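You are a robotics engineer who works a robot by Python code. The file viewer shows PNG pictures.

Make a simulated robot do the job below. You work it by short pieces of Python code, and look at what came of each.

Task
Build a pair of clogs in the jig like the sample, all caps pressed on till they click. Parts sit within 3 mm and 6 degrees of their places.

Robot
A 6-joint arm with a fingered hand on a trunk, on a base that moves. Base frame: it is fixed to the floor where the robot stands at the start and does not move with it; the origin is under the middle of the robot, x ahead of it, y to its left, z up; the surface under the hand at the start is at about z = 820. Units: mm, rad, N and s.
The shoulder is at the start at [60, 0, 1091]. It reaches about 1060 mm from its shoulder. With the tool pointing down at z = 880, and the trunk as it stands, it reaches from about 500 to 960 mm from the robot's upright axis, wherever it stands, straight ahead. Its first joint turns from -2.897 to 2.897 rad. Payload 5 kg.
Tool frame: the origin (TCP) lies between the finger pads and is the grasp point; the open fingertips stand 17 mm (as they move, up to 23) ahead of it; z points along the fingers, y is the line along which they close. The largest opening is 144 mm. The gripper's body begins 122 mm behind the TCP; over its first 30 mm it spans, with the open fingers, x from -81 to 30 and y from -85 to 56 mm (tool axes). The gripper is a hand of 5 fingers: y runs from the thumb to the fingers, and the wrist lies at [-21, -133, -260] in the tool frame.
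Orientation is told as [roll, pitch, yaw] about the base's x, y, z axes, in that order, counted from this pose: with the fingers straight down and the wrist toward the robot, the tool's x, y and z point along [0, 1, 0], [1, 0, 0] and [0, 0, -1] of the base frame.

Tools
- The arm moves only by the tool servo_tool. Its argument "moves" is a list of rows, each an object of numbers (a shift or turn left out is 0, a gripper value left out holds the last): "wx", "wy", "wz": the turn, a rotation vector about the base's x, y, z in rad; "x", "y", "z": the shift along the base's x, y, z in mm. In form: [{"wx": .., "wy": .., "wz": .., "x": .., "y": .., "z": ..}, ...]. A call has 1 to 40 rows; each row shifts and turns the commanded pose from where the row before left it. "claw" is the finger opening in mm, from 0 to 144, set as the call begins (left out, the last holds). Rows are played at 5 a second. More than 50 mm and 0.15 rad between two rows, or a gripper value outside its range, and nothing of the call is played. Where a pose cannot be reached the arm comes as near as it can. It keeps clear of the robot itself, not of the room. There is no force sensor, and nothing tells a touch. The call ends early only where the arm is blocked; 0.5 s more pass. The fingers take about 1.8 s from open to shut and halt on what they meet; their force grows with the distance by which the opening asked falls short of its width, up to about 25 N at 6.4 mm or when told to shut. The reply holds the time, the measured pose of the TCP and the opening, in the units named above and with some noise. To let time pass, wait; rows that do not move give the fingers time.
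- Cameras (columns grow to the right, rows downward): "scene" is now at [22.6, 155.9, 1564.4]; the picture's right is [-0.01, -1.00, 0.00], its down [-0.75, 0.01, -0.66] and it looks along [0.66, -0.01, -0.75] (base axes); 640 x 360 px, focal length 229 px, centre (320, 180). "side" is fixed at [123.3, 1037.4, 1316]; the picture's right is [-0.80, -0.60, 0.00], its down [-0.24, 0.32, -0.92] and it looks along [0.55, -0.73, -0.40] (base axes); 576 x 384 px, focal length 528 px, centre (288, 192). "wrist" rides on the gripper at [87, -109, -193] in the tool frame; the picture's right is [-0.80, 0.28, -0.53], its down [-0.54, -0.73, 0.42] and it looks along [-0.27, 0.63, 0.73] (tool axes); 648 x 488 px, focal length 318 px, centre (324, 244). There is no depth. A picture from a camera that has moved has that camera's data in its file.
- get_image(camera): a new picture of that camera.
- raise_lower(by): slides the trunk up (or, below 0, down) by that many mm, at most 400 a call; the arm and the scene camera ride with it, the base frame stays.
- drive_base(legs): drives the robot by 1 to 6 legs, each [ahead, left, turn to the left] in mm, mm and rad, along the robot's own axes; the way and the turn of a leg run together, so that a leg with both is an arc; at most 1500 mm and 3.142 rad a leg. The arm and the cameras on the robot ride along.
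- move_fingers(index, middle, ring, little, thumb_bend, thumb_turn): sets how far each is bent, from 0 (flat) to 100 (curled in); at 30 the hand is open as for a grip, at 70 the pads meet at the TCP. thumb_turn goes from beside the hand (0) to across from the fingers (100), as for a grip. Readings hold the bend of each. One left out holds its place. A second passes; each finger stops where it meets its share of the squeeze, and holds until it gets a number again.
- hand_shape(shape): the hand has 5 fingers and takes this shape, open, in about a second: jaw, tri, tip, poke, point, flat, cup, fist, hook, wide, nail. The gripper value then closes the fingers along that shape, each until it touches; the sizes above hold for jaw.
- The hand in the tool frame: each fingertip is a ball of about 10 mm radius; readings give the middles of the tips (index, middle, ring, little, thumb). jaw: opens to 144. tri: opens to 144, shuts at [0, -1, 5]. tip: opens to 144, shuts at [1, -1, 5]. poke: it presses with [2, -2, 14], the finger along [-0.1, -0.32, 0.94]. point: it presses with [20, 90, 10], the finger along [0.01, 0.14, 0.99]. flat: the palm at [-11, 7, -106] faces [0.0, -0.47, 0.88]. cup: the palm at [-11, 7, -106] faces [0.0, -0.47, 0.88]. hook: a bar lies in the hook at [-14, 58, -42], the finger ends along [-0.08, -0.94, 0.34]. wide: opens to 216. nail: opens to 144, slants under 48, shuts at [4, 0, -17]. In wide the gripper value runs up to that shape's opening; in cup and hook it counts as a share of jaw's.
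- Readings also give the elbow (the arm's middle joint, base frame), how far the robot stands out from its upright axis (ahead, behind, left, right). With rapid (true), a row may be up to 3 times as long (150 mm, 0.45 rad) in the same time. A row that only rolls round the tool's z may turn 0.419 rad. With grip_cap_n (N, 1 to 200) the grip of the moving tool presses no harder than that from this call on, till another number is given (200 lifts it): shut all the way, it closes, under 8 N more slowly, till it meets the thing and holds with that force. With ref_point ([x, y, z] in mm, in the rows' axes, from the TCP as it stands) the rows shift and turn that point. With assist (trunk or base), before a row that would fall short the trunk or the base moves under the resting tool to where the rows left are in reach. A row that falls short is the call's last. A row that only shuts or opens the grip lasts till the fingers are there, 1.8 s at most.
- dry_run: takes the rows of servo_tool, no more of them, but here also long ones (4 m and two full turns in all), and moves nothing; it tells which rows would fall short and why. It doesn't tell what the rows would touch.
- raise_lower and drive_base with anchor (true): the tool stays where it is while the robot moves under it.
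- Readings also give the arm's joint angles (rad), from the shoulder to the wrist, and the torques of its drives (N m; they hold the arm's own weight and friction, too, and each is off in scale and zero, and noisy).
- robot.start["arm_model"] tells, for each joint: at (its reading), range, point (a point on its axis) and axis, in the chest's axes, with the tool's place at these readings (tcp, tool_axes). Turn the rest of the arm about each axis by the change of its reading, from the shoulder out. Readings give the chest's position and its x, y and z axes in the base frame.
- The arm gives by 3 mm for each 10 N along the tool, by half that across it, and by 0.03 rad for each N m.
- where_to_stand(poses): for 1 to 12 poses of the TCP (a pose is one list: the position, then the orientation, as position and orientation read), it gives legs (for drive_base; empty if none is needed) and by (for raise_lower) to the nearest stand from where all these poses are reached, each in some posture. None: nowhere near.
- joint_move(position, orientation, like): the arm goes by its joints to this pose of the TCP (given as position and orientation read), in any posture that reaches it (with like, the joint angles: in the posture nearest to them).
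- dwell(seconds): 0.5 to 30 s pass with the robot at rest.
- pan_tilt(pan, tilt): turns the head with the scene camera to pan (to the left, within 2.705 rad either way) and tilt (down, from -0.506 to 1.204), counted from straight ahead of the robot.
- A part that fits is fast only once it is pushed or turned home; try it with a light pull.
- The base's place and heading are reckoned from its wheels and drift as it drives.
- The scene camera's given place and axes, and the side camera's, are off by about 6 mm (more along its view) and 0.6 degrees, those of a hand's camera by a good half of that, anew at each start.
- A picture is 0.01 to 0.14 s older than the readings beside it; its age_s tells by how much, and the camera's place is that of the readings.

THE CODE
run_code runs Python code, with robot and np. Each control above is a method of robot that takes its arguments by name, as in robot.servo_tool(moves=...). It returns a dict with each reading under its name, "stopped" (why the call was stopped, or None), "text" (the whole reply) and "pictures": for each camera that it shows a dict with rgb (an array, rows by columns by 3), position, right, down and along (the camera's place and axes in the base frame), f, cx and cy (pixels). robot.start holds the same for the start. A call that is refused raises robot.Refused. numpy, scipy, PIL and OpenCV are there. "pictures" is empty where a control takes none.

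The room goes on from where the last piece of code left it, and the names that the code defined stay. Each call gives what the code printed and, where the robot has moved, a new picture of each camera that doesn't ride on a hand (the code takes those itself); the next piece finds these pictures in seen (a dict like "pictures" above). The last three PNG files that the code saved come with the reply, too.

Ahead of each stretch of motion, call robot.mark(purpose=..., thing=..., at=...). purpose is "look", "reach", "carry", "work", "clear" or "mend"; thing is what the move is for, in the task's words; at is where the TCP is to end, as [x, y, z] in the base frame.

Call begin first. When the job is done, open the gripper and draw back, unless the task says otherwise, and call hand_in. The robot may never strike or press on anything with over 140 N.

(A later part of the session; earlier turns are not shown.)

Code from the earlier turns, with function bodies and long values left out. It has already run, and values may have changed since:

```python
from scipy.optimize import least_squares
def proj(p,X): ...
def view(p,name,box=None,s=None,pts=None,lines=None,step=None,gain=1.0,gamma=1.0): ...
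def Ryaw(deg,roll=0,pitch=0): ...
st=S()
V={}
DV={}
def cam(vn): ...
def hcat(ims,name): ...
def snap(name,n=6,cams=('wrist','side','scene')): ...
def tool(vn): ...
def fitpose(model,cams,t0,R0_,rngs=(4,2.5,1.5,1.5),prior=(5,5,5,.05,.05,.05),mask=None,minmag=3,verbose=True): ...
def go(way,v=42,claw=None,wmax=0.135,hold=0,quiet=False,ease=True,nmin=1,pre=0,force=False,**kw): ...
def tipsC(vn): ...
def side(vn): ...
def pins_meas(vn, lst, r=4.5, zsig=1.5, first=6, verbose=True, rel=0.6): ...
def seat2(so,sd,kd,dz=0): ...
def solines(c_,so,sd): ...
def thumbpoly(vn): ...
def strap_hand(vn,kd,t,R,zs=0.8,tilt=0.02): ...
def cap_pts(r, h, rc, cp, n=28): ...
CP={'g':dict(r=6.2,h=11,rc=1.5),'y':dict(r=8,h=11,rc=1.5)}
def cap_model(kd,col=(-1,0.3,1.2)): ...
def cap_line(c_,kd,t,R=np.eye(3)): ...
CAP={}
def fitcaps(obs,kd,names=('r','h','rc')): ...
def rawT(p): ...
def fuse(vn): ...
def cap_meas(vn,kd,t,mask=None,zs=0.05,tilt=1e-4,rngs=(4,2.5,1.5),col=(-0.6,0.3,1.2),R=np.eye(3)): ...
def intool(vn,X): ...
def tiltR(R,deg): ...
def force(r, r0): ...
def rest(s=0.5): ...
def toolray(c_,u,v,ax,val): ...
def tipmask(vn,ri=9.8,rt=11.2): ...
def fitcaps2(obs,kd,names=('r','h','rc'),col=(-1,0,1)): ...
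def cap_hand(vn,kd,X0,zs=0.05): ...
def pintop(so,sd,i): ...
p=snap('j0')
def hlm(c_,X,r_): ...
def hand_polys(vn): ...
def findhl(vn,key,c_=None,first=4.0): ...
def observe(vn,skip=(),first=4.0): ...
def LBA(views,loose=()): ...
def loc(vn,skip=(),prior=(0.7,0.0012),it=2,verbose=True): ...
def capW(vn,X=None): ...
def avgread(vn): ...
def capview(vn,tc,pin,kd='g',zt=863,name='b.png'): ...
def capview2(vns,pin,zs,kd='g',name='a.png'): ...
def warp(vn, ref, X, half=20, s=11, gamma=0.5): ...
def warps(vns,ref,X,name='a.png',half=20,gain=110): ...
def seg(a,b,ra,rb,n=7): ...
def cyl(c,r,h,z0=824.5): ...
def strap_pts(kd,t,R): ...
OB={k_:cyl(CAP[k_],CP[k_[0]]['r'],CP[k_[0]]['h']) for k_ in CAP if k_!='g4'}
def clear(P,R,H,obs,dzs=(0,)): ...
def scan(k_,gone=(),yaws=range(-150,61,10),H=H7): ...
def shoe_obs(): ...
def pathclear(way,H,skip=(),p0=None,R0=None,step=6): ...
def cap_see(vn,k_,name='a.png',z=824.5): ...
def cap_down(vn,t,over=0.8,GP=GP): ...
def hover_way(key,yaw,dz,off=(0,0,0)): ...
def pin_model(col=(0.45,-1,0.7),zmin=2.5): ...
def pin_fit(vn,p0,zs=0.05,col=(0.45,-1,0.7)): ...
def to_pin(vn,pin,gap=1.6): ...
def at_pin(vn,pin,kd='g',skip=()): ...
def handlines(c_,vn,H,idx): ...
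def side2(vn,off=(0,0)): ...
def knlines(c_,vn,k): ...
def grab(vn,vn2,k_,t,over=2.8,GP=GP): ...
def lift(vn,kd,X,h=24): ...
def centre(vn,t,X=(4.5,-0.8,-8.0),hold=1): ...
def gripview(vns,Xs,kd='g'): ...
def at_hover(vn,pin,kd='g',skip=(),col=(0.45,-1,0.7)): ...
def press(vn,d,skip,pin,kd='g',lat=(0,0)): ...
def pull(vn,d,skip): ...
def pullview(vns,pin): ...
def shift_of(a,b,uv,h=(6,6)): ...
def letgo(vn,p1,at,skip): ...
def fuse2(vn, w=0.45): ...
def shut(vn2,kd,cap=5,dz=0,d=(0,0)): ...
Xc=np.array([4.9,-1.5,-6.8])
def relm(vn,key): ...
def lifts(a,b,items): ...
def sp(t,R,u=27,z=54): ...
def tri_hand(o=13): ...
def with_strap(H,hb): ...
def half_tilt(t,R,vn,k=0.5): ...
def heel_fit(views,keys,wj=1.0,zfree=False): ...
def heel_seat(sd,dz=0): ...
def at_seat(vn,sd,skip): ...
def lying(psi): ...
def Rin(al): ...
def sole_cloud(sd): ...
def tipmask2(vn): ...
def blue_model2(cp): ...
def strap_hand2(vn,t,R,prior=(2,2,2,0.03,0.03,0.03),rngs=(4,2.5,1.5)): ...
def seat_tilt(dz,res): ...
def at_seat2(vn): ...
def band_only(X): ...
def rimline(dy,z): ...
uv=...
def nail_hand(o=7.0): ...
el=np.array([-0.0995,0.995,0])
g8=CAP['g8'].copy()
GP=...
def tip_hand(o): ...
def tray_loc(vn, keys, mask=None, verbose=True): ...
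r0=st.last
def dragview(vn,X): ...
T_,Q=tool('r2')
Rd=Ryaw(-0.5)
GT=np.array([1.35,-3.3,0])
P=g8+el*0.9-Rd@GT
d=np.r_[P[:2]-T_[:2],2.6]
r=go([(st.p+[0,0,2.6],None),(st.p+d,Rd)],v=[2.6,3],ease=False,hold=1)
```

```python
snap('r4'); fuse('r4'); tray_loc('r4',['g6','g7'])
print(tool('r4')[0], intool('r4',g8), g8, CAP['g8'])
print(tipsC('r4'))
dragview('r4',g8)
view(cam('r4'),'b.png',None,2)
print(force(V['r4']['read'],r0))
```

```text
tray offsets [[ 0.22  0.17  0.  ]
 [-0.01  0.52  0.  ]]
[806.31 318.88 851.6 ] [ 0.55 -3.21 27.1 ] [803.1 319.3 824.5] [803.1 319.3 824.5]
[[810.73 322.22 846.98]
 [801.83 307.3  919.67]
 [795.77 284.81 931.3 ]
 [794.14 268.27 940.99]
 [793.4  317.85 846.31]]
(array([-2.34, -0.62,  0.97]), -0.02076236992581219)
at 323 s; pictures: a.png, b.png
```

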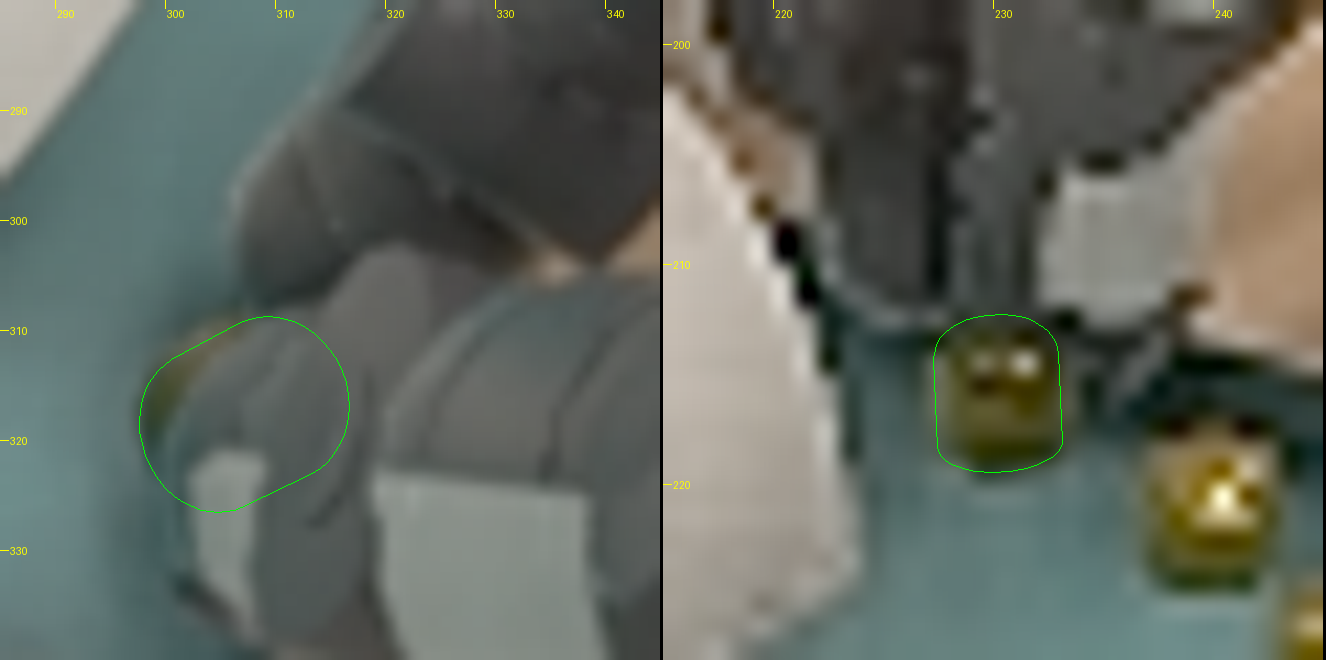

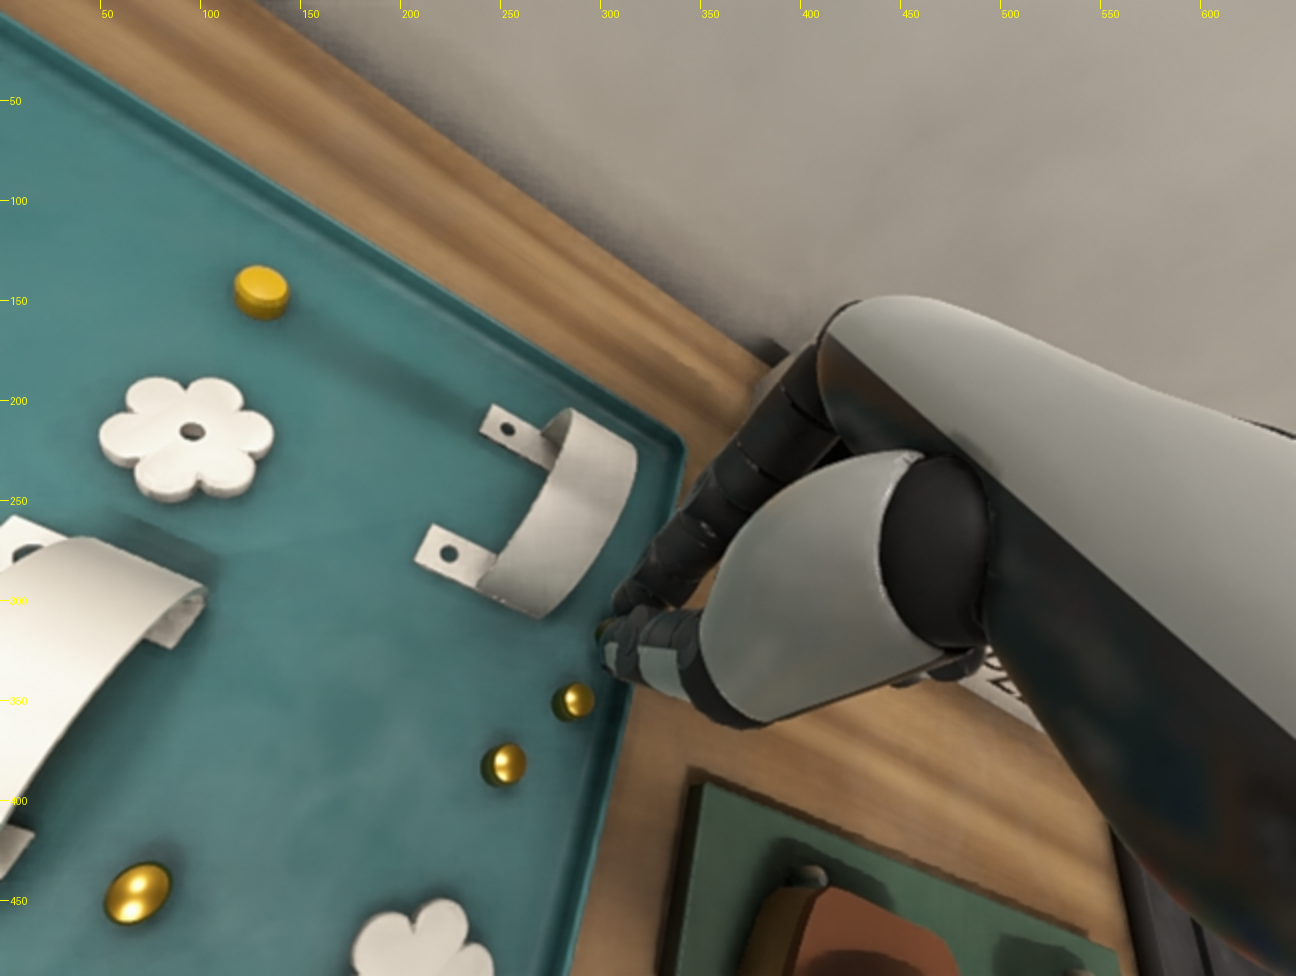

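```python
print(CP, GP, Xc)
sav=(CAP['g8'].copy(),OB['g8'])
for q in [(803.1,319.3),(810,326),(814,328),(818,330),(824,331),(790,335),(783,339),(776,348),(766,374)]:
    CAP['g8']=np.r_[q,824.5]; OB['g8']=cyl(q,5.85,11.8)
    print('--- g8 at',q)
    scan('g7',(),range(-100,61,5))
    scan('g8',('g7','g6'),range(-120,61,5))
    scan('g8',(),range(-120,61,5))
CAP['g8'],OB['g8']=sav
scan('g6',(),range(-150,61,5)); scan('g5',(),range(-150,61,5))
```

```text
{'g': {'r': 5.85, 'h': 11.8, 'rc': 2.7}, 'y': {'r': 8.0, 'h': 11.3, 'rc': 1.6}, 'pin': {'r': 2.15, 'h': 10.0, 'rc': 2.1}} [ 4.7 -1.2 -8. ] [ 4.9 -1.5 -6.8]
--- g8 at (803.1, 319.3)
g7 
g8 
g8 
--- g8 at (810, 326)
g7 
g8  0:1rim(m0.9,q6 0.4) 5:1rim(m0.9,q6 0.4)
g8 
--- g8 at (814, 328)
g7 
g8  0:3rim(m0.9,q6 0.4) 5:2rim(m0.9,q6 0.4)
g8 
--- g8 at (818, 330)
g7 
g8  -5:1rim(m0.9,q6 0.4) 0:4rim(m0.9,q6 0.4) 5:0box(m0.9,q6 0.4)
g8 
--- g8 at (824, 331)
g7 
g8  -5:2rim(m0.9,q6 0.4)
g8 
--- g8 at (790, 335)
g7 
g8  -20:0rim(m0.8,q6 0.5) -15:3rim(m0.8,q6 0.5) -10:5rim(m0.8,q6 0.4) -5:7w1(m0.8,q6 0.4) 0:3w1(m0.8,q6 0.4)
g8 
--- g8 at (783, 339)
g7 
g8  -25:1rim(m0.8,q6 0.6) -20:4rim(m0.8,q6 0.5) -15:5w1(m0.8,q6 0.5) -10:4w1(m0.8,q6 0.4) -5:2w1(m0.8,q6 0.4)
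g8 
--- g8 at (776, 348)
g7  5:2g6(m0.8,q6 0.4) 10:1rim(m0.8,q6 0.4)
g8  -45:1rim(m0.9,q6 0.9) -40:2rim(m0.9,q6 0.9) -35:2w1(m0.8,q6 0.8) -30:1w1(m0.8,q6 0.7)
g8  -45:1rim(m0.9,q6 0.9) -40:2rim(m0.9,q6 0.9) -35:2w1(m0.8,q6 0.8) -30:1w1(m0.8,q6 0.7)
--- g8 at (766, 374)
g7  5:2g6(m0.8,q6 0.4) 10:1rim(m0.8,q6 0.4)
g8  -120:3w1(m0.6,q6 2.3) -115:5w1(m0.7,q6 2.2) -110:7w1(m0.8,q6 2.1) -105:9w1(m0.9,q6 2.0) -100:11w1(m1.0,q6 1.9) -95:11rim(m1.1,q6 1.8) -90:9w2(m1.1,q6 1.7) -85:6w2(m1.2,q6 1.6) -80:4w2(m1.2,q6 1.5) -75:4w2(m1.1,q6 1.5) -70:5w2(m1.1,q6 1.4) -65:5w1(m1.0,q6 1.3) -60:2w1(m1.0,q6 1.2)
g8  -100:1g7(m1.0,q6 1.9) -70:1g7(m1.1,q6 1.4) -65:3g7(m1.0,q6 1.3) -60:2w1(m1.0,q6 1.2)
g6  -135:1rim(m0.5,q6 2.4)
g5  -40:2w2(m0.6,q6 0.9) -35:4w2(m0.6,q6 0.8) -30:6w2(m0.6,q6 0.7) -25:8w2(m0.5,q6 0.7) -20:10w2(m0.5,q6 0.6) -15:12w2(m0.5,q6 0.5) -10:13w2(m0.5,q6 0.4) -5:15w2(m0.5,q6 0.4) 0:15w2(m0.5,q6 0.3) 5:10w2(m0.5,q6 0.3) 10:5w2(m0.5,q6 0.3) 15:1w2(m0.5,q6 0.3)
at 323 s; pictures: none, as the robot has not moved
```

```python
robot.mark(purpose='work',thing='gold cap by the rim',at=[806,319,848.5])
r=go([(st.p+[0,0,-3.2],None)],v=1.7,ease=False,hold=1)
print(force(r,r0))
snap('r5'); fuse('r5'); tray_loc('r5',['g6','g7'])
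print(tool('r5')[0], intool('r5',g8), V['r5']['read']['fingertips'], force(V['r5']['read'],r0))
print(tipsC('r5'))
dragview('r5',g8)
```

```text
t 323.7 pos [805.7, 319.6, 849.7] rpy [-0.29  0.   -0.46] err [ 0.2  0.1 -1.3] open 0.0 stopped None
(array([-0.29,  0.07,  0.51]), 0.3887297143088816)
tray offsets [[-0.5  -0.59  0.  ]
 [-0.7  -0.26  0.  ]]
[806.17 318.68 848.85] [ 0.72 -3.08 24.34] [[3.4, 4.4, 4.6], [-12.0, -4.4, -68.0], [-34.6, -10.3, -79.5], [-51.2, -11.8, -89.1], [0.3, -12.7, 4.4]] (array([-0.29,  0.07,  0.51]), 0.3887297143088816)
[[810.6  322.02 844.23]
 [801.66 307.08 916.91]
 [795.58 284.59 928.53]
 [793.94 268.05 938.22]
 [793.47 319.06 844.44]]
at 324 s; pictures: scene, side, a.png
```

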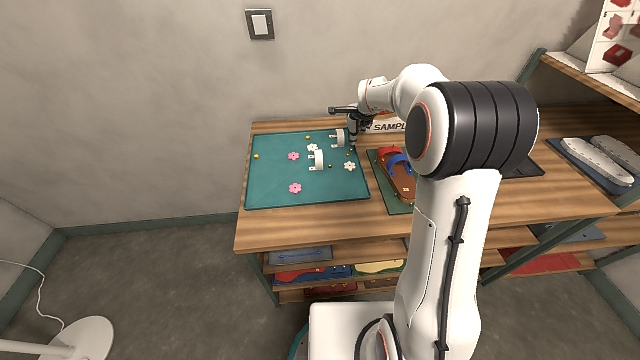

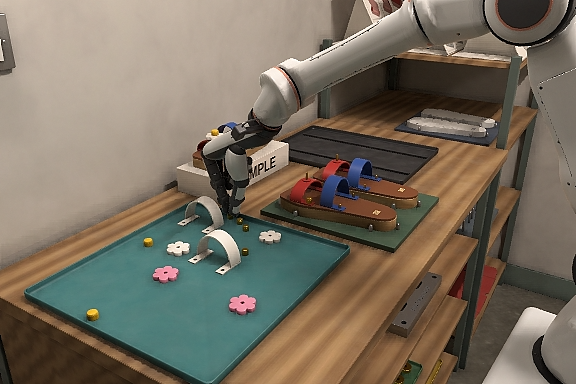

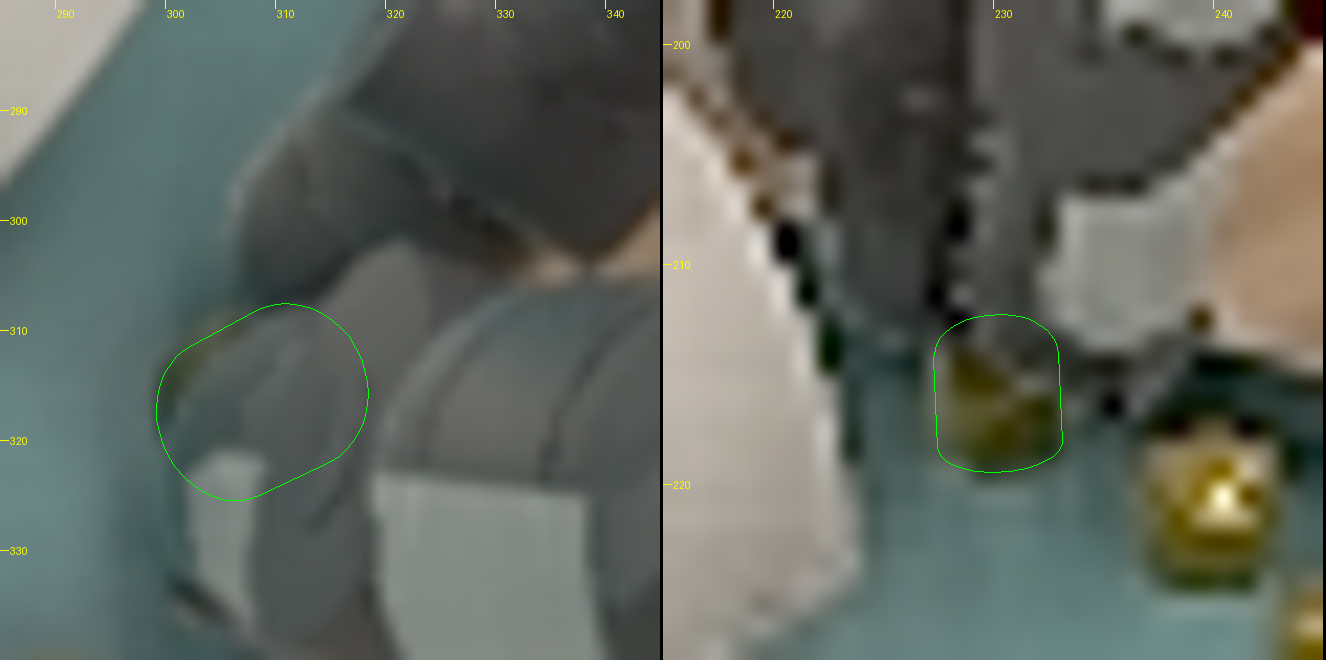

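```python
Xd=intool('r5',g8)
d=np.array([np.cos(np.radians(50)),np.sin(np.radians(50)),0])
r=go([(st.p+[0,0,-1.0],None),(st.p+[0,0,-1.0]+d*7,None)],v=[1,2.4],ease=False,hold=1)
print(force(r,r0))
snap('r6'); fuse('r6'); tray_loc('r6',['g6','g7'])
T_,R_=tool('r6'); Xp=T_+R_@Xd; Xp[2]=824.5
print(T_, Xp, V['r6']['read']['fingertips'], force(V['r6']['read'],r0))
print(tipsC('r6'))
dragview('r6',Xp)
```

```text
t 324.8 pos [811.0, 325.4, 848.0] rpy [-0.29  0.11 -0.46] err [ 1.   0.5 -2. ] open 0.0 stopped None
(array([-1.67, -0.75,  3.28]), 2.56734986396472)
tray offsets [[-0.44 -0.03  0.  ]
 [-0.73  0.28  0.  ]]
[810.74 323.88 847.79] [807.67 324.48 824.5 ] [[2.6, 3.3, 5.3], [-12.0, -4.4, -68.0], [-34.6, -10.3, -79.5], [-51.2, -11.8, -89.1], [0.7, -13.9, 4.5]] (array([-1.67, -0.75,  3.28]), 2.56734986396472)
[[814.06 326.42 842.48]
 [806.24 312.33 915.87]
 [800.16 289.85 927.51]
 [798.54 273.32 937.21]
 [796.85 324.66 843.28]]
at 325 s; pictures: scene, side, a.png
```

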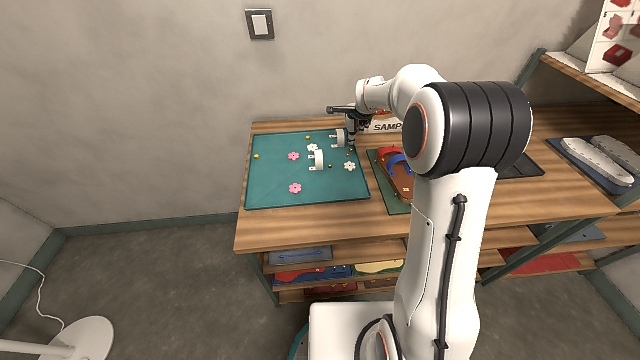

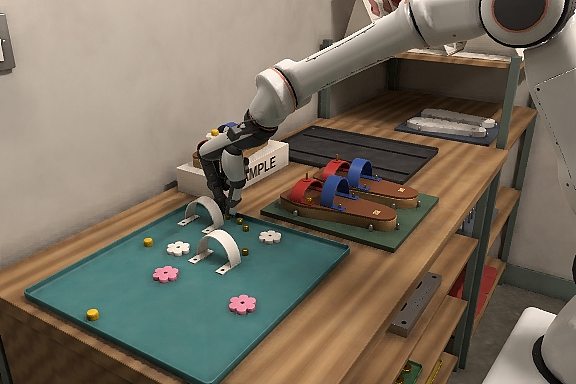

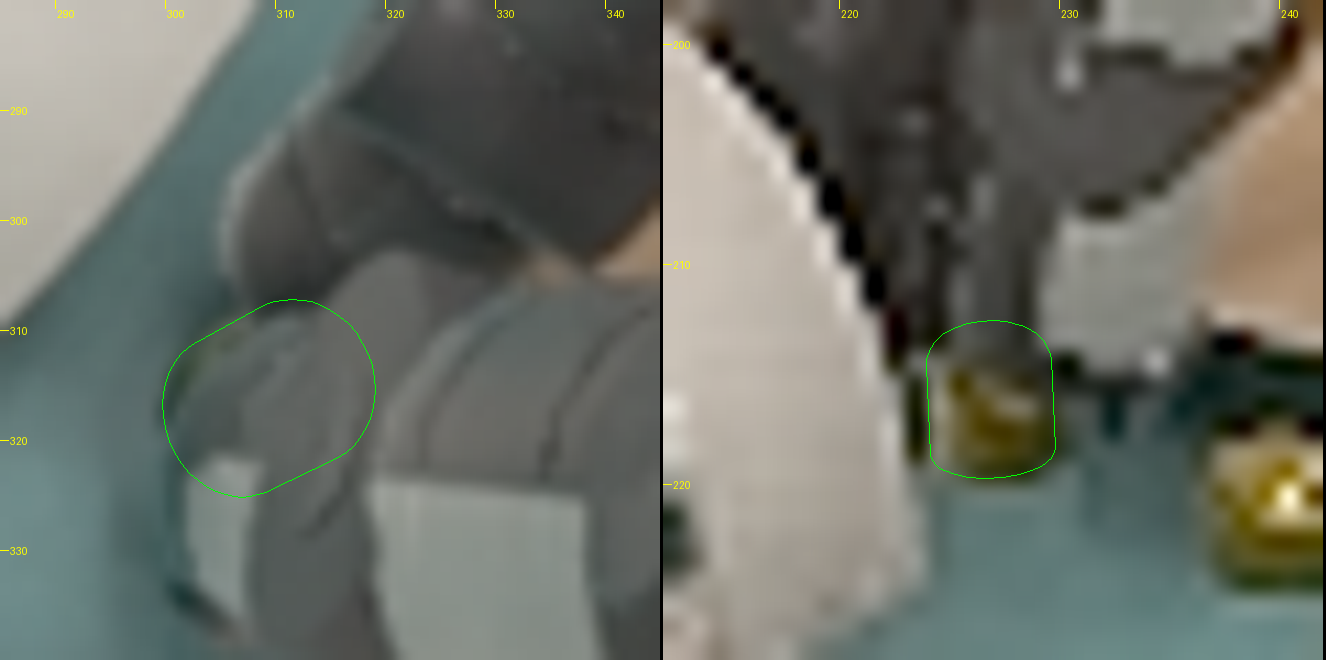

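```python
def drag_hand():
    S=seg([0.7,-13.9,4.5],[0,-28,-26],11,13)+seg([0,-28,-26],[0,-49,-75],13,17)
    S+=seg([2.6,3.3,5.3],[4,21.5,-11],9.8,10.3,4)+seg([4,21.5,-11],[6,45,-41],10.3,11.5,4)+seg([6,45,-41],[10,60,-95],11.5,15,6)
    S+=[(np.array([x,y,16.]),1.5) for x in(-7,-3,0.5,4,8) for y in(-21.5,)]+[(np.array([x,y,16.]),1.5) for x in(-3,2.5,8) for y in(11,)]
    for x,dz in((-13,0),(-36,-12),(-55,-23)): S+=seg([x,45,-45+dz],[x,3,-44+dz],11,11)+seg([x,45,-45+dz],[x,60,-95+dz],11,14)
    S+=seg([0,-45,-105],[-50,-30,-130],32,30)+seg([5,20,-125],[-55,20,-135],28,28)+seg([-20,-30,-160],[-21,-133,-260],50,55)+seg([87,-109,-193],[20,-125,-240],28,25)
    return np.array([s[0] for s in S]),np.array([s[1] for s in S])
HD=drag_hand()
Xd=np.array([0.4,-4.2,23.3])
def dpose(c,y): R=Ryaw(y); return np.r_[c,824.5]-R@Xd,R
obs={a:b for a,b in OB.items() if a!='g8'}
for c,ys in [((806.7,323.9),(0,-5,-10)),((802,327.5),(0,-5,-10,-15,-20)),((795,332),(-5,-10,-15,-20,-25,-30)),((789,336),(-10,-20,-25,-30,-35,-40)),((783,339.5),(-20,-30,-40,-50,-60)),((777,346),(-30,-40,-50,-60,-70)),((772,354),(-40,-50,-60,-70,-80)),((768,364),(-50,-60,-70,-80,-90)),((766,374),(-60,-70,-80,-90,-100))]:
    print(c,[(y,)+tuple(np.round(x,1) if not isinstance(x,str) else x for x in clear(*dpose(c,y),HD,obs)) for y in ys], 'cap gap g7',round(np.hypot(*(np.array(c)-CAP['g7'][:2]))-11.7,1),'w1',round(np.linalg.norm(OB['w1'][:,:2]-c,axis=1).min()-5.85,1))
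print(st.p, tool('r6')[0], dpose((806.7,323.9),-0.5)[0])
```

```text
(806.7, 323.9) [(0, np.float64(4.0), 'rim'), (-5, np.float64(4.3), 'rim'), (-10, np.float64(3.1), 'rim')] cap gap g7 23.1 w1 20.1
(802, 327.5) [(0, np.float64(5.5), 'g7'), (-5, np.float64(5.6), 'g7'), (-10, np.float64(5.4), 'g7'), (-15, np.float64(4.9), 'g7'), (-20, np.float64(4.7), 'g7')] cap gap g7 18.5 w1 16.1
(795, 332) [(-5, np.float64(1.1), 'g7'), (-10, np.float64(1.4), 'g7'), (-15, np.float64(1.5), 'g7'), (-20, np.float64(1.5), 'g7'), (-25, np.float64(2.1), 'g7'), (-30, np.float64(3.3), 'g7')] cap gap g7 12.2 w1 10.9
(789, 336) [(-10, np.float64(0.4), 'g7'), (-20, np.float64(1.7), 'g7'), (-25, np.float64(2.4), 'g7'), (-30, np.float64(3.1), 'g7'), (-35, np.float64(3.9), 'g7'), (-40, np.float64(4.6), 'g7')] cap gap g7 8.3 w1 7.8
(783, 339.5) [(-20, np.float64(1.6), 'w1'), (-30, np.float64(2.9), 'w1'), (-40, np.float64(4.3), 'w1'), (-50, np.float64(5.6), 'w1'), (-60, np.float64(4.7), 'g7')] cap gap g7 6.0 w1 8.4
(777, 346) [(-30, np.float64(1.0), 'w1'), (-40, np.float64(3.3), 'w1'), (-50, np.float64(4.9), 'w1'), (-60, np.float64(4.4), 'g7'), (-70, np.float64(2.5), 'g7')] cap gap g7 9.2 w1 11.3
(772, 354) [(-40, np.float64(2.0), 'w1'), (-50, np.float64(4.9), 'w1'), (-60, np.float64(7.2), 'w1'), (-70, np.float64(6.2), 'g7'), (-80, np.float64(6.0), 'g7')] cap gap g7 16.6 w1 15.4
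(768, 364) [(-50, np.float64(4.4), 'w1'), (-60, np.float64(8.1), 'w1'), (-70, np.float64(11.3), 'w1'), (-80, np.float64(12.2), 'g7'), (-90, np.float64(11.7), 'g7')] cap gap g7 26.8 w1 18.5
(766, 374) [(-60, np.float64(8.6), 'w1'), (-70, np.float64(12.3), 'w1'), (-80, np.float64(14.7), 'w1'), (-90, np.float64(15.6), 'w1'), (-100, np.float64(12.9), 'w1')] cap gap g7 37.0 w1 19.5
[809.95 324.91 849.99] [810.74 323.88 847.79] [810.9  323.46 847.8 ]
at 325 s; pictures: none, as the robot has not moved
```

```python
offd=st.p-dpose((806.7,323.9),-0.5)[0]
def dway(L): return [(dpose(c,y)[0]+offd,Ryaw(y)) for c,y in L]
w=dway([((802,330),-12),((795,335),-28),((789.5,337.7),-37)])
print(pathclear([(p-offd,R) for p,R in w],HD,skip=('g8',),p0=st.p-offd))
robot.mark(purpose='work',thing='gold cap by the rim',at=[768,370,848])
r=go(w,v=4,wmax=0.09,ease=False,hold=1)
snap('r7'); fuse('r7')
T_,R_=tool('r7'); Xp=T_+R_@Xd; print(Xp); Xp[2]=824.5
print(T_, V['r7']['read']['fingertips'], force(V['r7']['read'],r0))
print(tipsC('r7'))
dragview('r7',Xp); view(cam('r7'),'b.png',(200,200,420,420),4.5,gamma=0.8,lines=[cap_line(cam('r7'),'g',CAP[k]) for k in('g6','g7')])
```

```text
[(np.float64(4.1), 'rim'), (np.float64(2.5), 'w1'), (np.float64(2.5), 'w1')]
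t 327.1 pos [793.3, 337.1, 848.5] rpy [ -0.23  -0.23 -36.96] err [ 1.6  0.8 -1.5] open 0.0 stopped None
[788.83 339.25 824.11]
[791.92 336.5  847.42] [[2.0, 6.7, 6.4], [-12.7, -4.3, -77.7], [-36.0, -7.7, -87.9], [-51.8, -8.8, -95.7], [-0.7, -9.9, 4.2]] (array([ 2.05,  0.43, -0.93]), -0.041477761095088085)
[[798.49 334.04 841.04]
 [780.77 329.23 925.13]
 [764.04 312.68 935.38]
 [753.66 300.74 943.21]
 [783.59 341.87 843.19]]
at 327 s; pictures: scene, side, a.png, b.png
```

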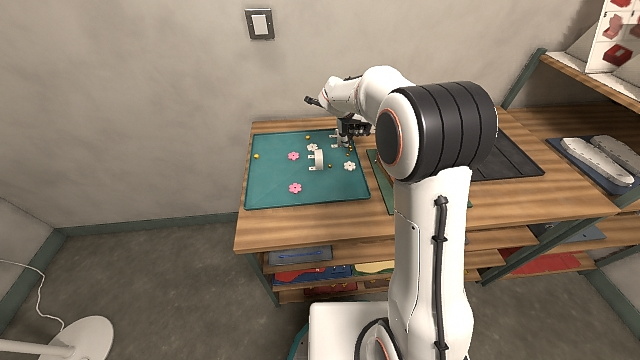

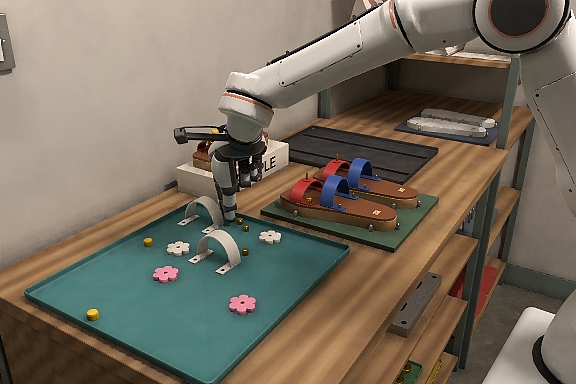

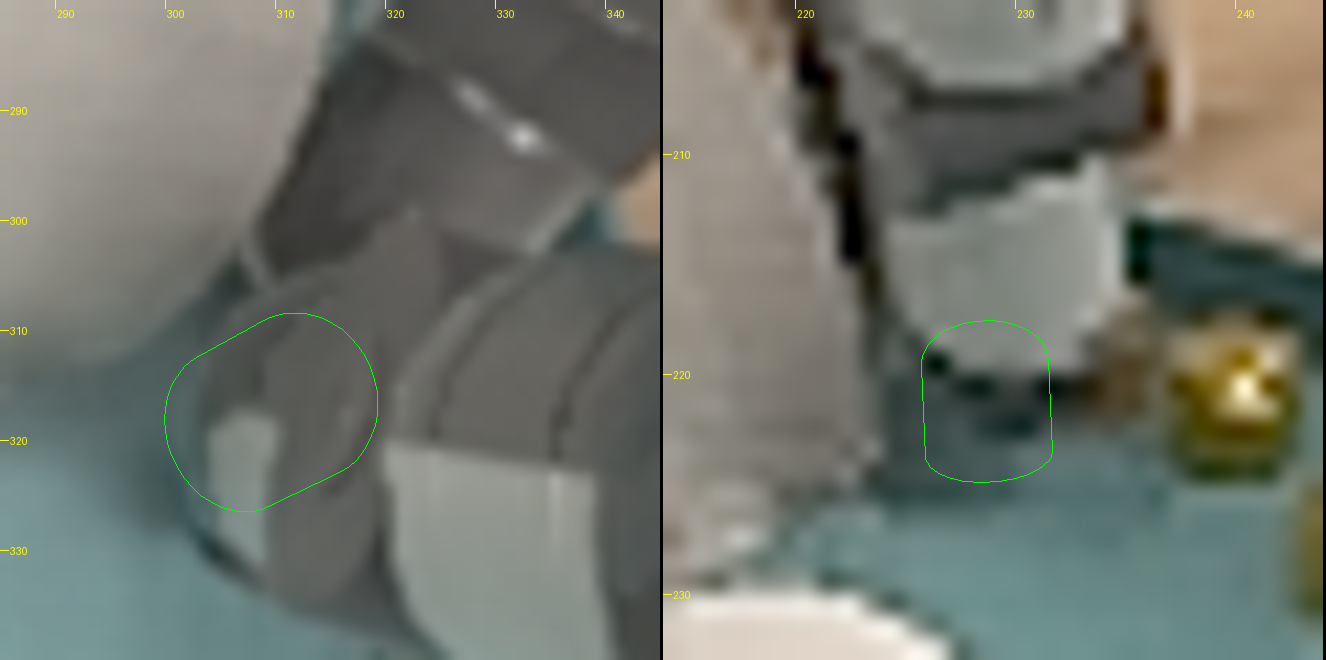

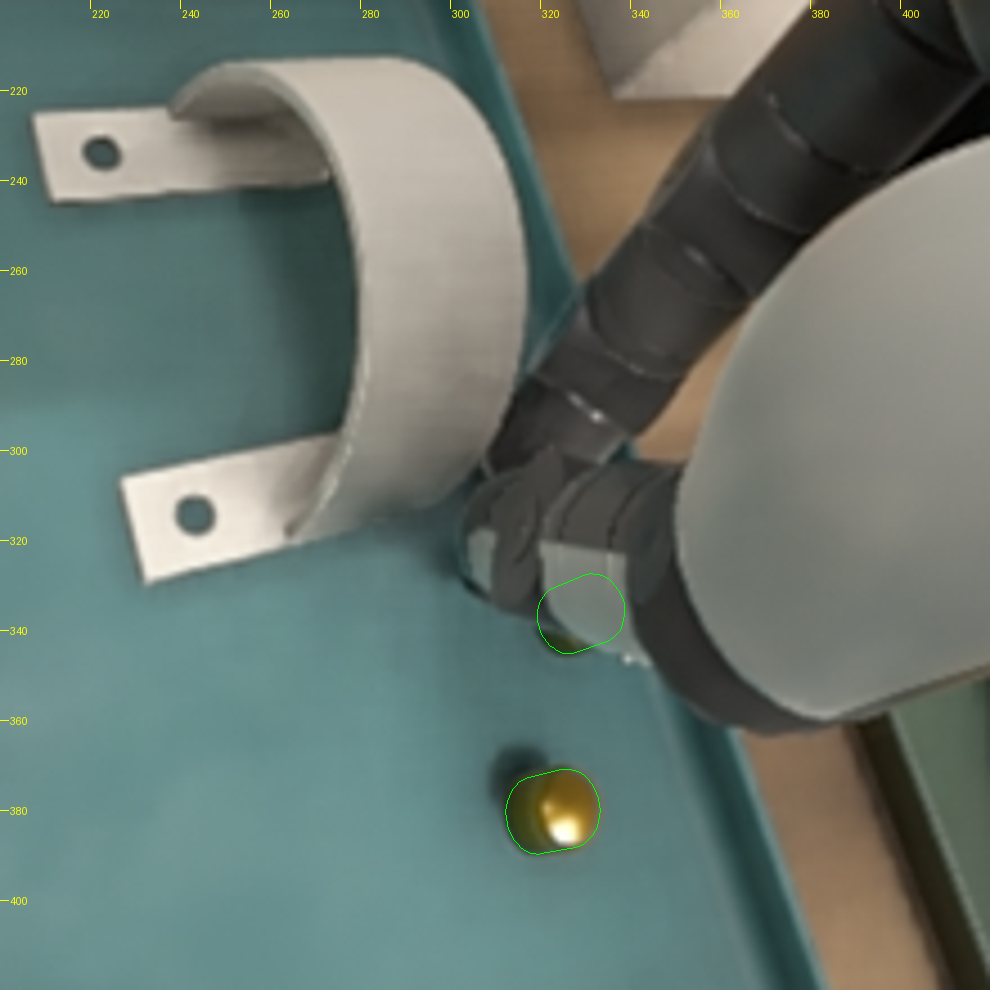

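```python
snap('r8',n=12); fuse('r8')
sv=side2('r8',(0.6,0.1))
a=view(side('r8'),None,(215,200,255,240),16,gamma=0.7)
b=view(side('r6'),None,(215,200,255,240),16,gamma=0.7)
hcat([a,b],'a.png')
sc=cam('scene'); 
print([k for k in V if k.startswith('r8')])
p=V['r8_scene']; uv=proj(p,g8); print(uv)
view(p,'b.png',(uv[0]-20,uv[1]-20,uv[0]+20,uv[1]+20),22,gamma=0.7)
for q in [(800,325),(795,325),(797,322),(800,320),(793,328)]:
    print(q,proj(sv,np.r_[q,830]))
```

```text
Traceback (most recent call last):
  File "code197", line 6, in <module>
    sc=cam('scene');
  File "code11", line 56, in cam
    def cam(vn): p=V[vn]; return adjc(p,MNT[p['cam']],DV.get(vn))
                   ~^^^^
KeyError: 'scene'
at 327 s; pictures: a.png
```

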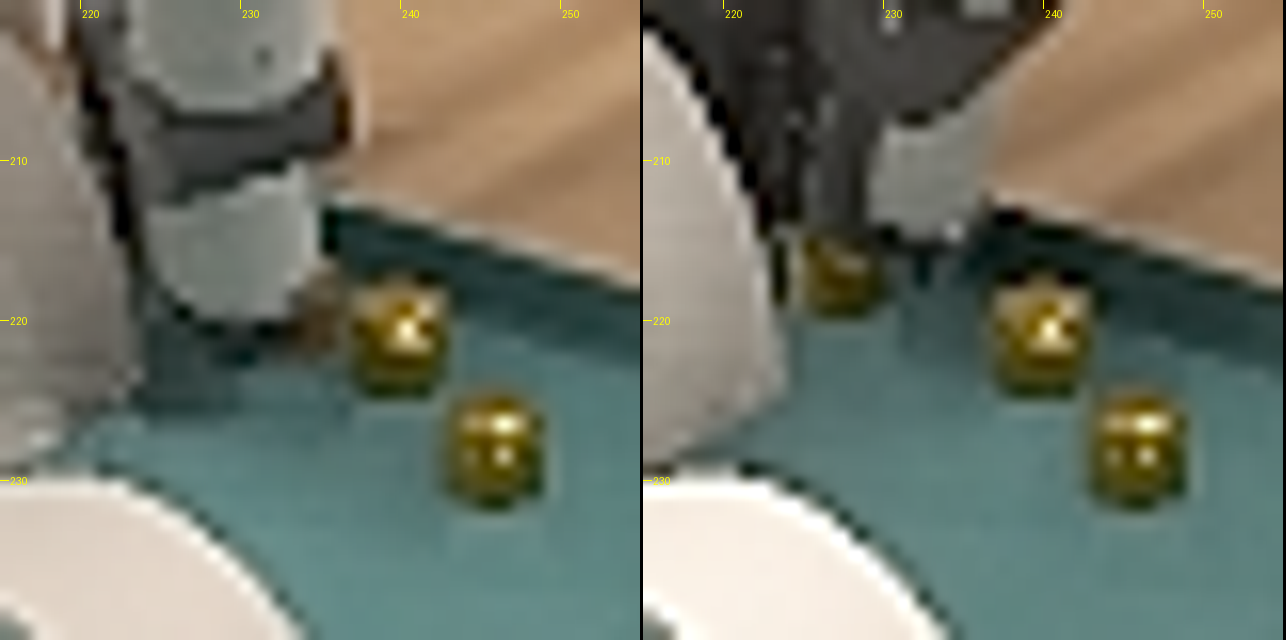

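```python
print([k for k in V if k.startswith('r8')])
p=V['r8_scene']; uv=proj(p,g8); print(uv)
view(p,'b.png',(uv[0]-16,uv[1]-14,uv[0]+16,uv[1]+18),26,gamma=0.7)
sv=side2('r8',(0.6,0.1))
for q in [(800,325),(795,325),(797,322),(800,320),(793,328),(790,325),(788,328)]:
    print(q,proj(sv,np.r_[q,830]))
print(proj(sv,CAP['g7']+[0,0,6]))
view(side('r8'),'a.png',(224,210,246,230),45,gamma=0.55,step=2)
```

```text
['r8', 'r8_side', 'r8_scene']
[349.92 145.26]
(800, 325) [229.44 217.21]
(795, 325) [231.23 217.87]
(797, 322) [231.5  217.09]
(800, 320) [231.09 216.36]
(793, 328) [230.96 218.66]
(790, 325) [233.03 218.54]
(788, 328) [232.76 219.33]
[239.4  220.88]
at 327 s; pictures: b.png, a.png
```

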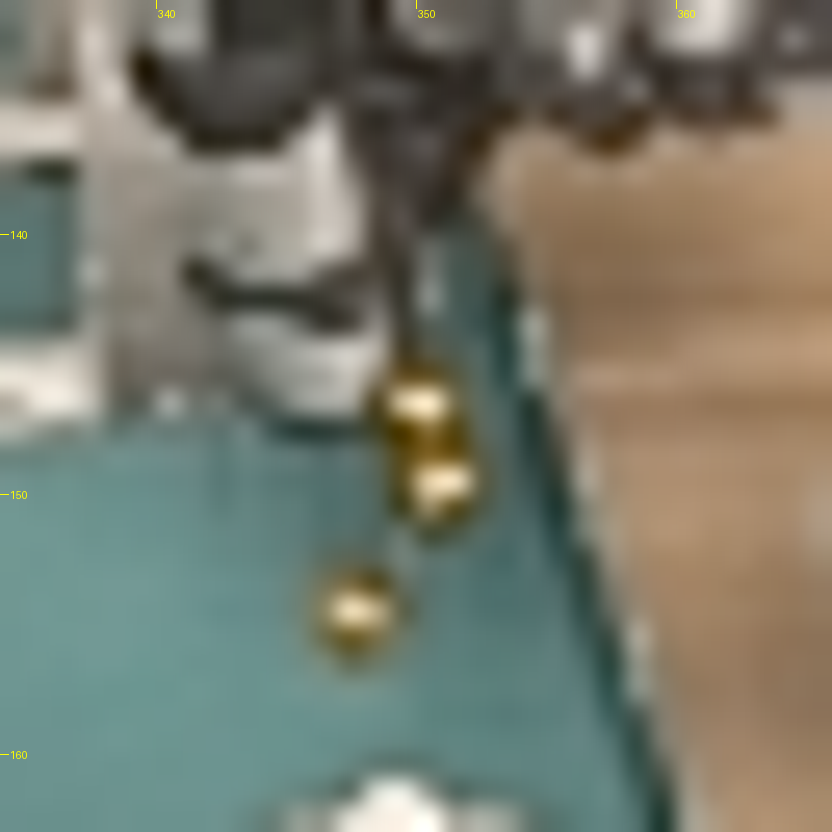

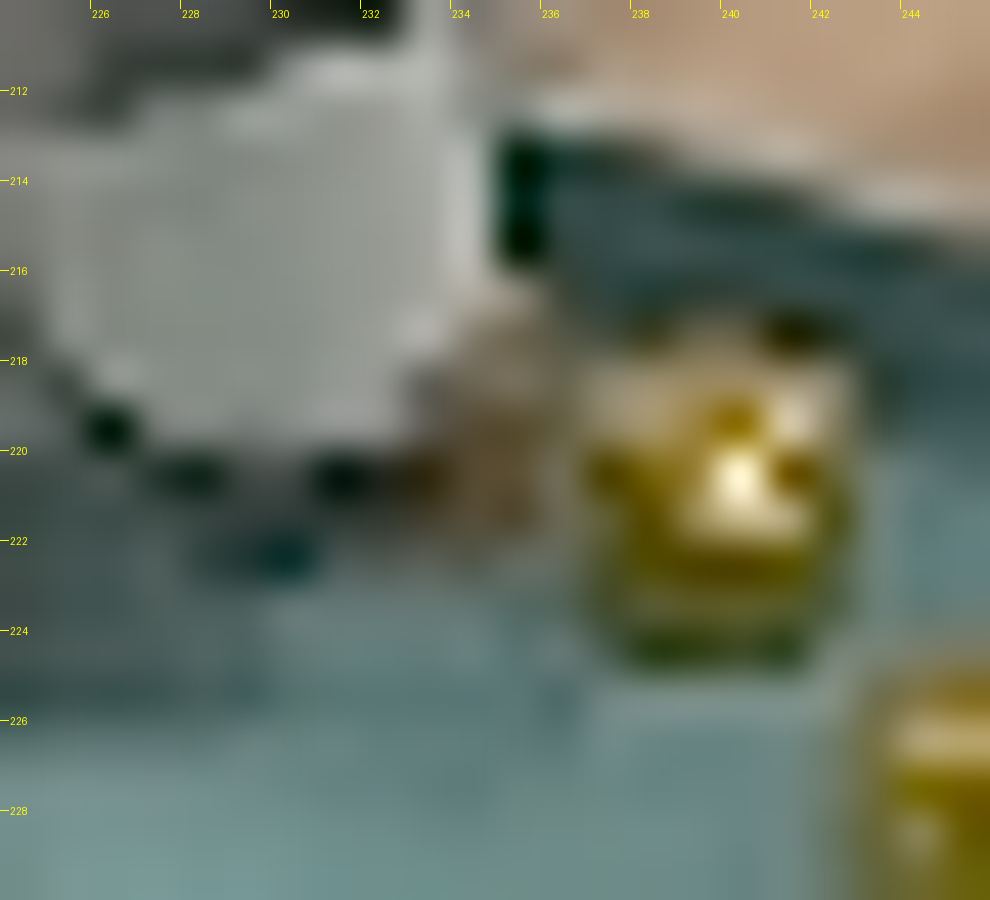

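```python
p=V['r8_scene']
def blob(p,uv,r=1.8):
    a=np.array(p['rgb'],float).sum(2); ys,xs=np.mgrid[0:a.shape[0],0:a.shape[1]]; u=np.array(uv,float)
    for _ in range(4):
        m=np.hypot(xs+.5-u[0],ys+.5-u[1])<r; w=np.clip(a[m]-0.6*a[m].max(),0,None); u=np.array([((xs+.5)[m]*w).sum(),((ys+.5)[m]*w).sum()])/w.sum()
    return u
u8=blob(p,(350.1,146.4),1.6);u7=blob(p,(351,149.5),1.6);u6=blob(p,(347.6,154.4),1.6); print(u8,u7,u6)
o7=u7-proj(p,CAP['g7']+[0,0,10]); o6=u6-proj(p,CAP['g6']+[0,0,10]); print(o7,o6)
s=least_squares(lambda x:proj(p,np.r_[x,834.5])+(o7+o6)/2-u8,[789,326]); print(s.x)
g8=np.r_[s.x,824.5]; CAP['g8']=g8.copy(); OB['g8']=cyl(g8,5.85,11.8)
view(side2('r8',(0.6,0.1)),'a.png',(224,210,246,230),40,gamma=0.55,step=2,lines=[cap_line(side2('r8',(0.6,0.1)),'g',X) for X in (g8,CAP['g7'])])
print('g7 gone'); scan('g8',('g7',),range(-150,61,5)); scan('g6',('g7',),range(-150,61,5))
print('g7,g6 gone'); scan('g8',('g7','g6'),range(-150,61,5))
print('g8 gone'); scan('g7',('g8',),range(-150,61,5)); scan('g6',('g8',),range(-150,61,5))
print('g8,g7 gone'); scan('g6',('g8','g7'),range(-150,61,5))
```

```text
[350.25 146.5 ] [351.09 149.5 ] [347.68 154.5 ]
[1.74 1.03] [1.43 1.02]
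[790.1  326.65]
g7 gone
g8  0:0g6(m0.8,q6 0.4) 5:3rim(m0.8,q6 0.4) 10:0rim(m0.8,q6 0.4)
g6  -135:1rim(m0.5,q6 2.4) -35:1rim(m0.7,q6 0.7)
g7,g6 gone
g8  -5:1rim(m0.8,q6 0.4) 0:4rim(m0.8,q6 0.4) 5:3rim(m0.8,q6 0.4) 10:0rim(m0.8,q6 0.4)
g8 gone
g7  5:2g6(m0.8,q6 0.4) 10:1rim(m0.8,q6 0.4)
g6  -135:1rim(m0.5,q6 2.4)
g8,g7 gone
g6  -135:1rim(m0.5,q6 2.4) -35:1rim(m0.7,q6 0.7) -30:2fw2(m0.7,q6 0.7) -25:0fw2(m0.7,q6 0.6)
at 327 s; pictures: a.png
```

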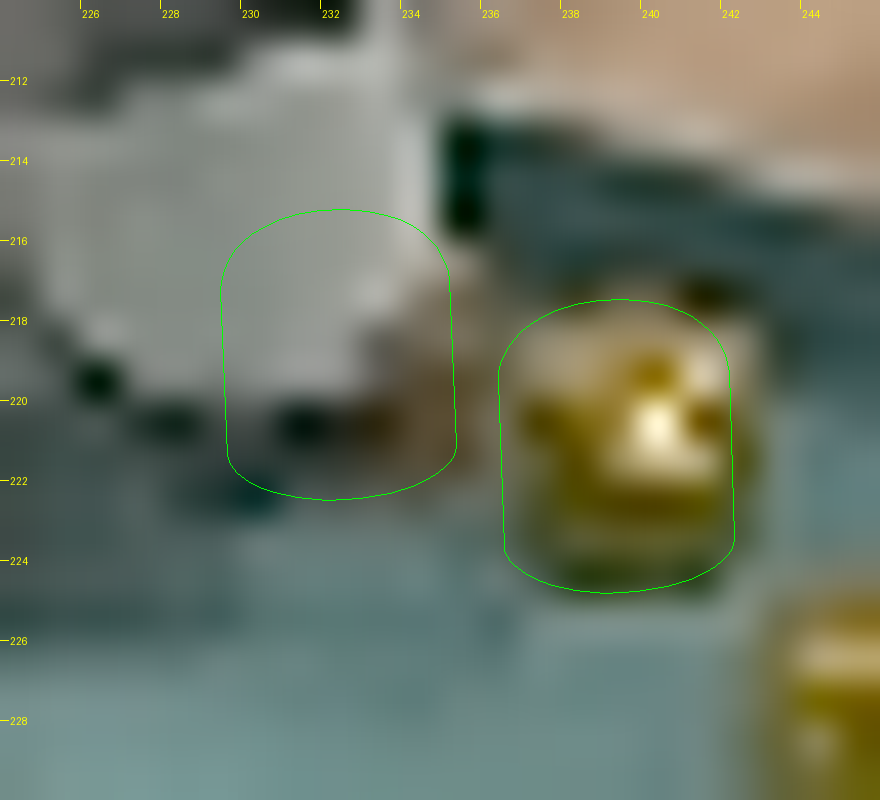

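```python
g8=np.r_[789.6,326.4,824.5]; CAP['g8']=g8.copy(); OB['g8']=cyl(g8,5.85,11.8)
sav=(CAP['g7'].copy(),OB['g7'])
for q in [(770.5,342),(770,347),(769.5,352),(768.6,362),(767.7,372),(764,362),(762,372)]:
    CAP['g7']=np.r_[q,824.5]; OB['g7']=cyl(q,5.85,11.8)
    print('--- g7 at',q)
    scan('g7',(),range(-120,61,5)); scan('g8',(),range(-120,61,5)); scan('g7',('g8',),range(-120,61,5)); scan('g6',('g8',),range(-120,61,5))
CAP['g7'],OB['g7']=sav
```

```text
--- g7 at (770.5, 342)
g7 
g8  0:0g7(m0.8,q6 0.4) 5:2g7(m0.8,q6 0.4)
g7 
g6  -35:1g7(m0.7,q6 0.7)
--- g7 at (770, 347)
g7 
g8  0:1g6(m0.8,q6 0.4) 5:3rim(m0.8,q6 0.4)
g7  -45:0rim(m0.9,q6 0.9) -40:2rim(m0.8,q6 0.8) -35:3g6(m0.8,q6 0.8) -30:1g6(m0.8,q6 0.7)
g6  -35:1rim(m0.7,q6 0.7) -30:2fw2(m0.7,q6 0.7) -25:0fw2(m0.7,q6 0.6)
--- g7 at (769.5, 352)
g7  -115:0w1(m0.7,q6 2.1)
g8  0:1g6(m0.8,q6 0.4) 5:3rim(m0.8,q6 0.4)
g7  -115:0w1(m0.7,q6 2.1) -55:1rim(m0.9,q6 1.1) -50:2rim(m0.9,q6 1.0) -45:3rim(m0.9,q6 0.9) -40:3w1(m0.8,q6 0.9) -35:1w1(m0.8,q6 0.8)
g6  -35:1rim(m0.7,q6 0.7) -30:2fw2(m0.7,q6 0.7) -25:0fw2(m0.7,q6 0.6)
--- g7 at (768.6, 362)
g7  -110:2g6(m0.8,q6 2.1) -105:4rim(m0.9,q6 2.0) -100:4rim(m1.0,q6 1.9) -95:3rim(m1.1,q6 1.8) -90:3rim(m1.2,q6 1.7) -85:1g8(m1.2,q6 1.6)
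g8  0:1g6(m0.8,q6 0.4) 5:3rim(m0.8,q6 0.4)
g7  -110:2g6(m0.8,q6 2.1) -105:4rim(m0.9,q6 2.0) -100:4rim(m1.0,q6 1.9) -95:3rim(m1.1,q6 1.8) -90:3rim(m1.2,q6 1.7) -85:3rim(m1.2,q6 1.6) -80:3rim(m1.2,q6 1.5) -75:3rim(m1.1,q6 1.4) -70:4rim(m1.1,q6 1.4) -65:4rim(m1.0,q6 1.3) -60:5w1(m1.0,q6 1.2) -55:3w1(m1.0,q6 1.1) -50:1w1(m0.9,q6 1.0)
g6  -35:1rim(m0.7,q6 0.7) -30:2fw2(m0.7,q6 0.7) -25:0fw2(m0.7,q6 0.6)
--- g7 at (767.7, 372)
g7  -105:1g6(m0.9,q6 2.0) -100:4g6(m1.0,q6 1.9) -95:7g6(m1.1,q6 1.8) -90:7g8(m1.1,q6 1.7) -85:4g8(m1.2,q6 1.6) -80:1g8(m1.2,q6 1.5)
g8  0:1g6(m0.8,q6 0.4) 5:3rim(m0.8,q6 0.4)
g7  -105:1g6(m0.9,q6 2.0) -100:4g6(m1.0,q6 1.9) -95:7g6(m1.1,q6 1.8) -90:9rim(m1.1,q6 1.7) -85:8rim(m1.2,q6 1.6) -80:7w2(m1.2,q6 1.5) -75:6w2(m1.2,q6 1.5) -70:6w1(m1.1,q6 1.4) -65:4w1(m1.1,q6 1.3) -60:1w1(m1.0,q6 1.2)
g6  -35:1rim(m0.7,q6 0.7) -30:2fw2(m0.7,q6 0.7) -25:0fw2(m0.7,q6 0.6)
--- g7 at (764, 362)
g7  -100:2g6(m1.0,q6 1.9) -95:3rim(m1.1,q6 1.8) -90:3rim(m1.2,q6 1.7) -85:3rim(m1.2,q6 1.6) -80:3g8(m1.2,q6 1.5) -75:0g8(m1.1,q6 1.4)
g8  0:1g6(m0.8,q6 0.4) 5:3rim(m0.8,q6 0.4)
g7  -100:2g6(m1.0,q6 1.9) -95:3rim(m1.1,q6 1.8) -90:3rim(m1.2,q6 1.7) -85:3rim(m1.2,q6 1.6) -80:3rim(m1.2,q6 1.5) -75:3rim(m1.1,q6 1.4) -70:4rim(m1.1,q6 1.4) -65:4rim(m1.0,q6 1.3) -60:5rim(m1.0,q6 1.2) -55:6rim(m0.9,q6 1.1) -50:4w1(m0.9,q6 1.0) -45:1w1(m0.9,q6 0.9)
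g6  -35:1rim(m0.7,q6 0.7) -30:2fw2(m0.7,q6 0.7) -25:0fw2(m0.7,q6 0.6)
--- g7 at (762, 372)
g7  -95:1g6(m1.1,q6 1.8) -90:4g6(m1.2,q6 1.7) -85:6w2(m1.2,q6 1.6) -80:5w2(m1.2,q6 1.5) -75:3g8(m1.1,q6 1.5) -70:1g8(m1.1,q6 1.4) -65:0g8(m1.0,q6 1.3) -55:0g8(m0.9,q6 1.1)
g8  0:1g6(m0.8,q6 0.4) 5:3rim(m0.8,q6 0.4)
g7  -95:1g6(m1.1,q6 1.8) -90:4g6(m1.2,q6 1.7) -85:6w2(m1.2,q6 1.6) -80:5w2(m1.2,q6 1.5) -75:5w2(m1.1,q6 1.5) -70:6w2(m1.1,q6 1.4) -65:8w2(m1.0,q6 1.3) -60:6w1(m1.0,q6 1.2) -55:3w1(m0.9,q6 1.1)
g6  -35:1rim(m0.7,q6 0.7) -30:2fw2(m0.7,q6 0.7) -25:0fw2(m0.7,q6 0.6)
at 327 s; pictures: none, as the robot has not moved
```

```python
Rp=Ryaw(-84.3); print(Rp[:,1],el)
g7=CAP['g7'].copy()
el3=np.r_[el[:2],0]
Pi=g7-10.8*el3; Pi[2]=852
Ph=Pi-Rp@np.array([0.5,16.5,5.5])+offd
w=[(st.p+[-1,1,12],Ryaw(-42)),(Ph+[0,0,3],Ryaw(-75)),(Ph,Rp)]
print(Ph,pathclear([(p-offd,R) for p,R in w],tip_hand(7),p0=st.p-offd),pathclear([(p-offd,R) for p,R in w],HD,p0=st.p-offd))
robot.mark(purpose='mend',thing='gold cap by the rim',at=list(map(float,Ph)))
go(w[:1],v=7,ease=False)
go(w[1:],v=12,claw=14,grip_cap_n=25,hold=1)
snap('r9'); fuse('r9'); tray_loc('r9',['g6'])
print(tool('r9')[0],st.p,V['r9']['read']['fingertips']); print(tipsC('r9')[[0,4]])
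c_=cam('r9'); view(c_,'a.png',(270,260,370,360),10,gamma=0.7,lines=[cap_line(c_,'g',CAP[k]) for k in('g6','g7','g8')])
sv=side2('r9',(0.6,0.1)); view(sv,'b.png',(220,200,260,240),22,gamma=0.6,lines=[cap_line(sv,'g',CAP[k]) for k in('g6','g7','g8')])
```

```text
[ 0.1 -1.   0. ] [-0.1   0.99  0.  ]
[769.89 332.77 859.69] [(np.float64(2.5), 'g8'), (np.float64(6.5), 'rim'), (np.float64(3.9), 'rim')] [(np.float64(-1.6), 'g8'), (np.float64(4.8), 'w1'), (np.float64(4.2), 'g7')]
t 327.9 pos [789.8, 339.1, 860.6] rpy [ -0.17  -0.34 -41.94] err [-0.9  1.8 -1.4] open 0.0 stopped None
t 329.7 pos [770.8, 333.5, 858.0] rpy [ -0.06  -0.06 -84.05] err [ 0.9  0.7 -1.7] open 14.6 stopped None
tray offsets [[-0.  0.  0.]]
[769.13 333.26 857.23] [769.89 332.77 859.69] [[-0.3, 16.9, 6.3], [-11.9, -5.3, -66.9], [-35.2, -9.8, -78.8], [-51.7, -10.4, -88.3], [0.1, -18.2, 3.4]]
[[770.51 316.42 850.93]
 [767.41 351.38 853.83]]
at 330 s; pictures: scene, side, a.png, b.png
```

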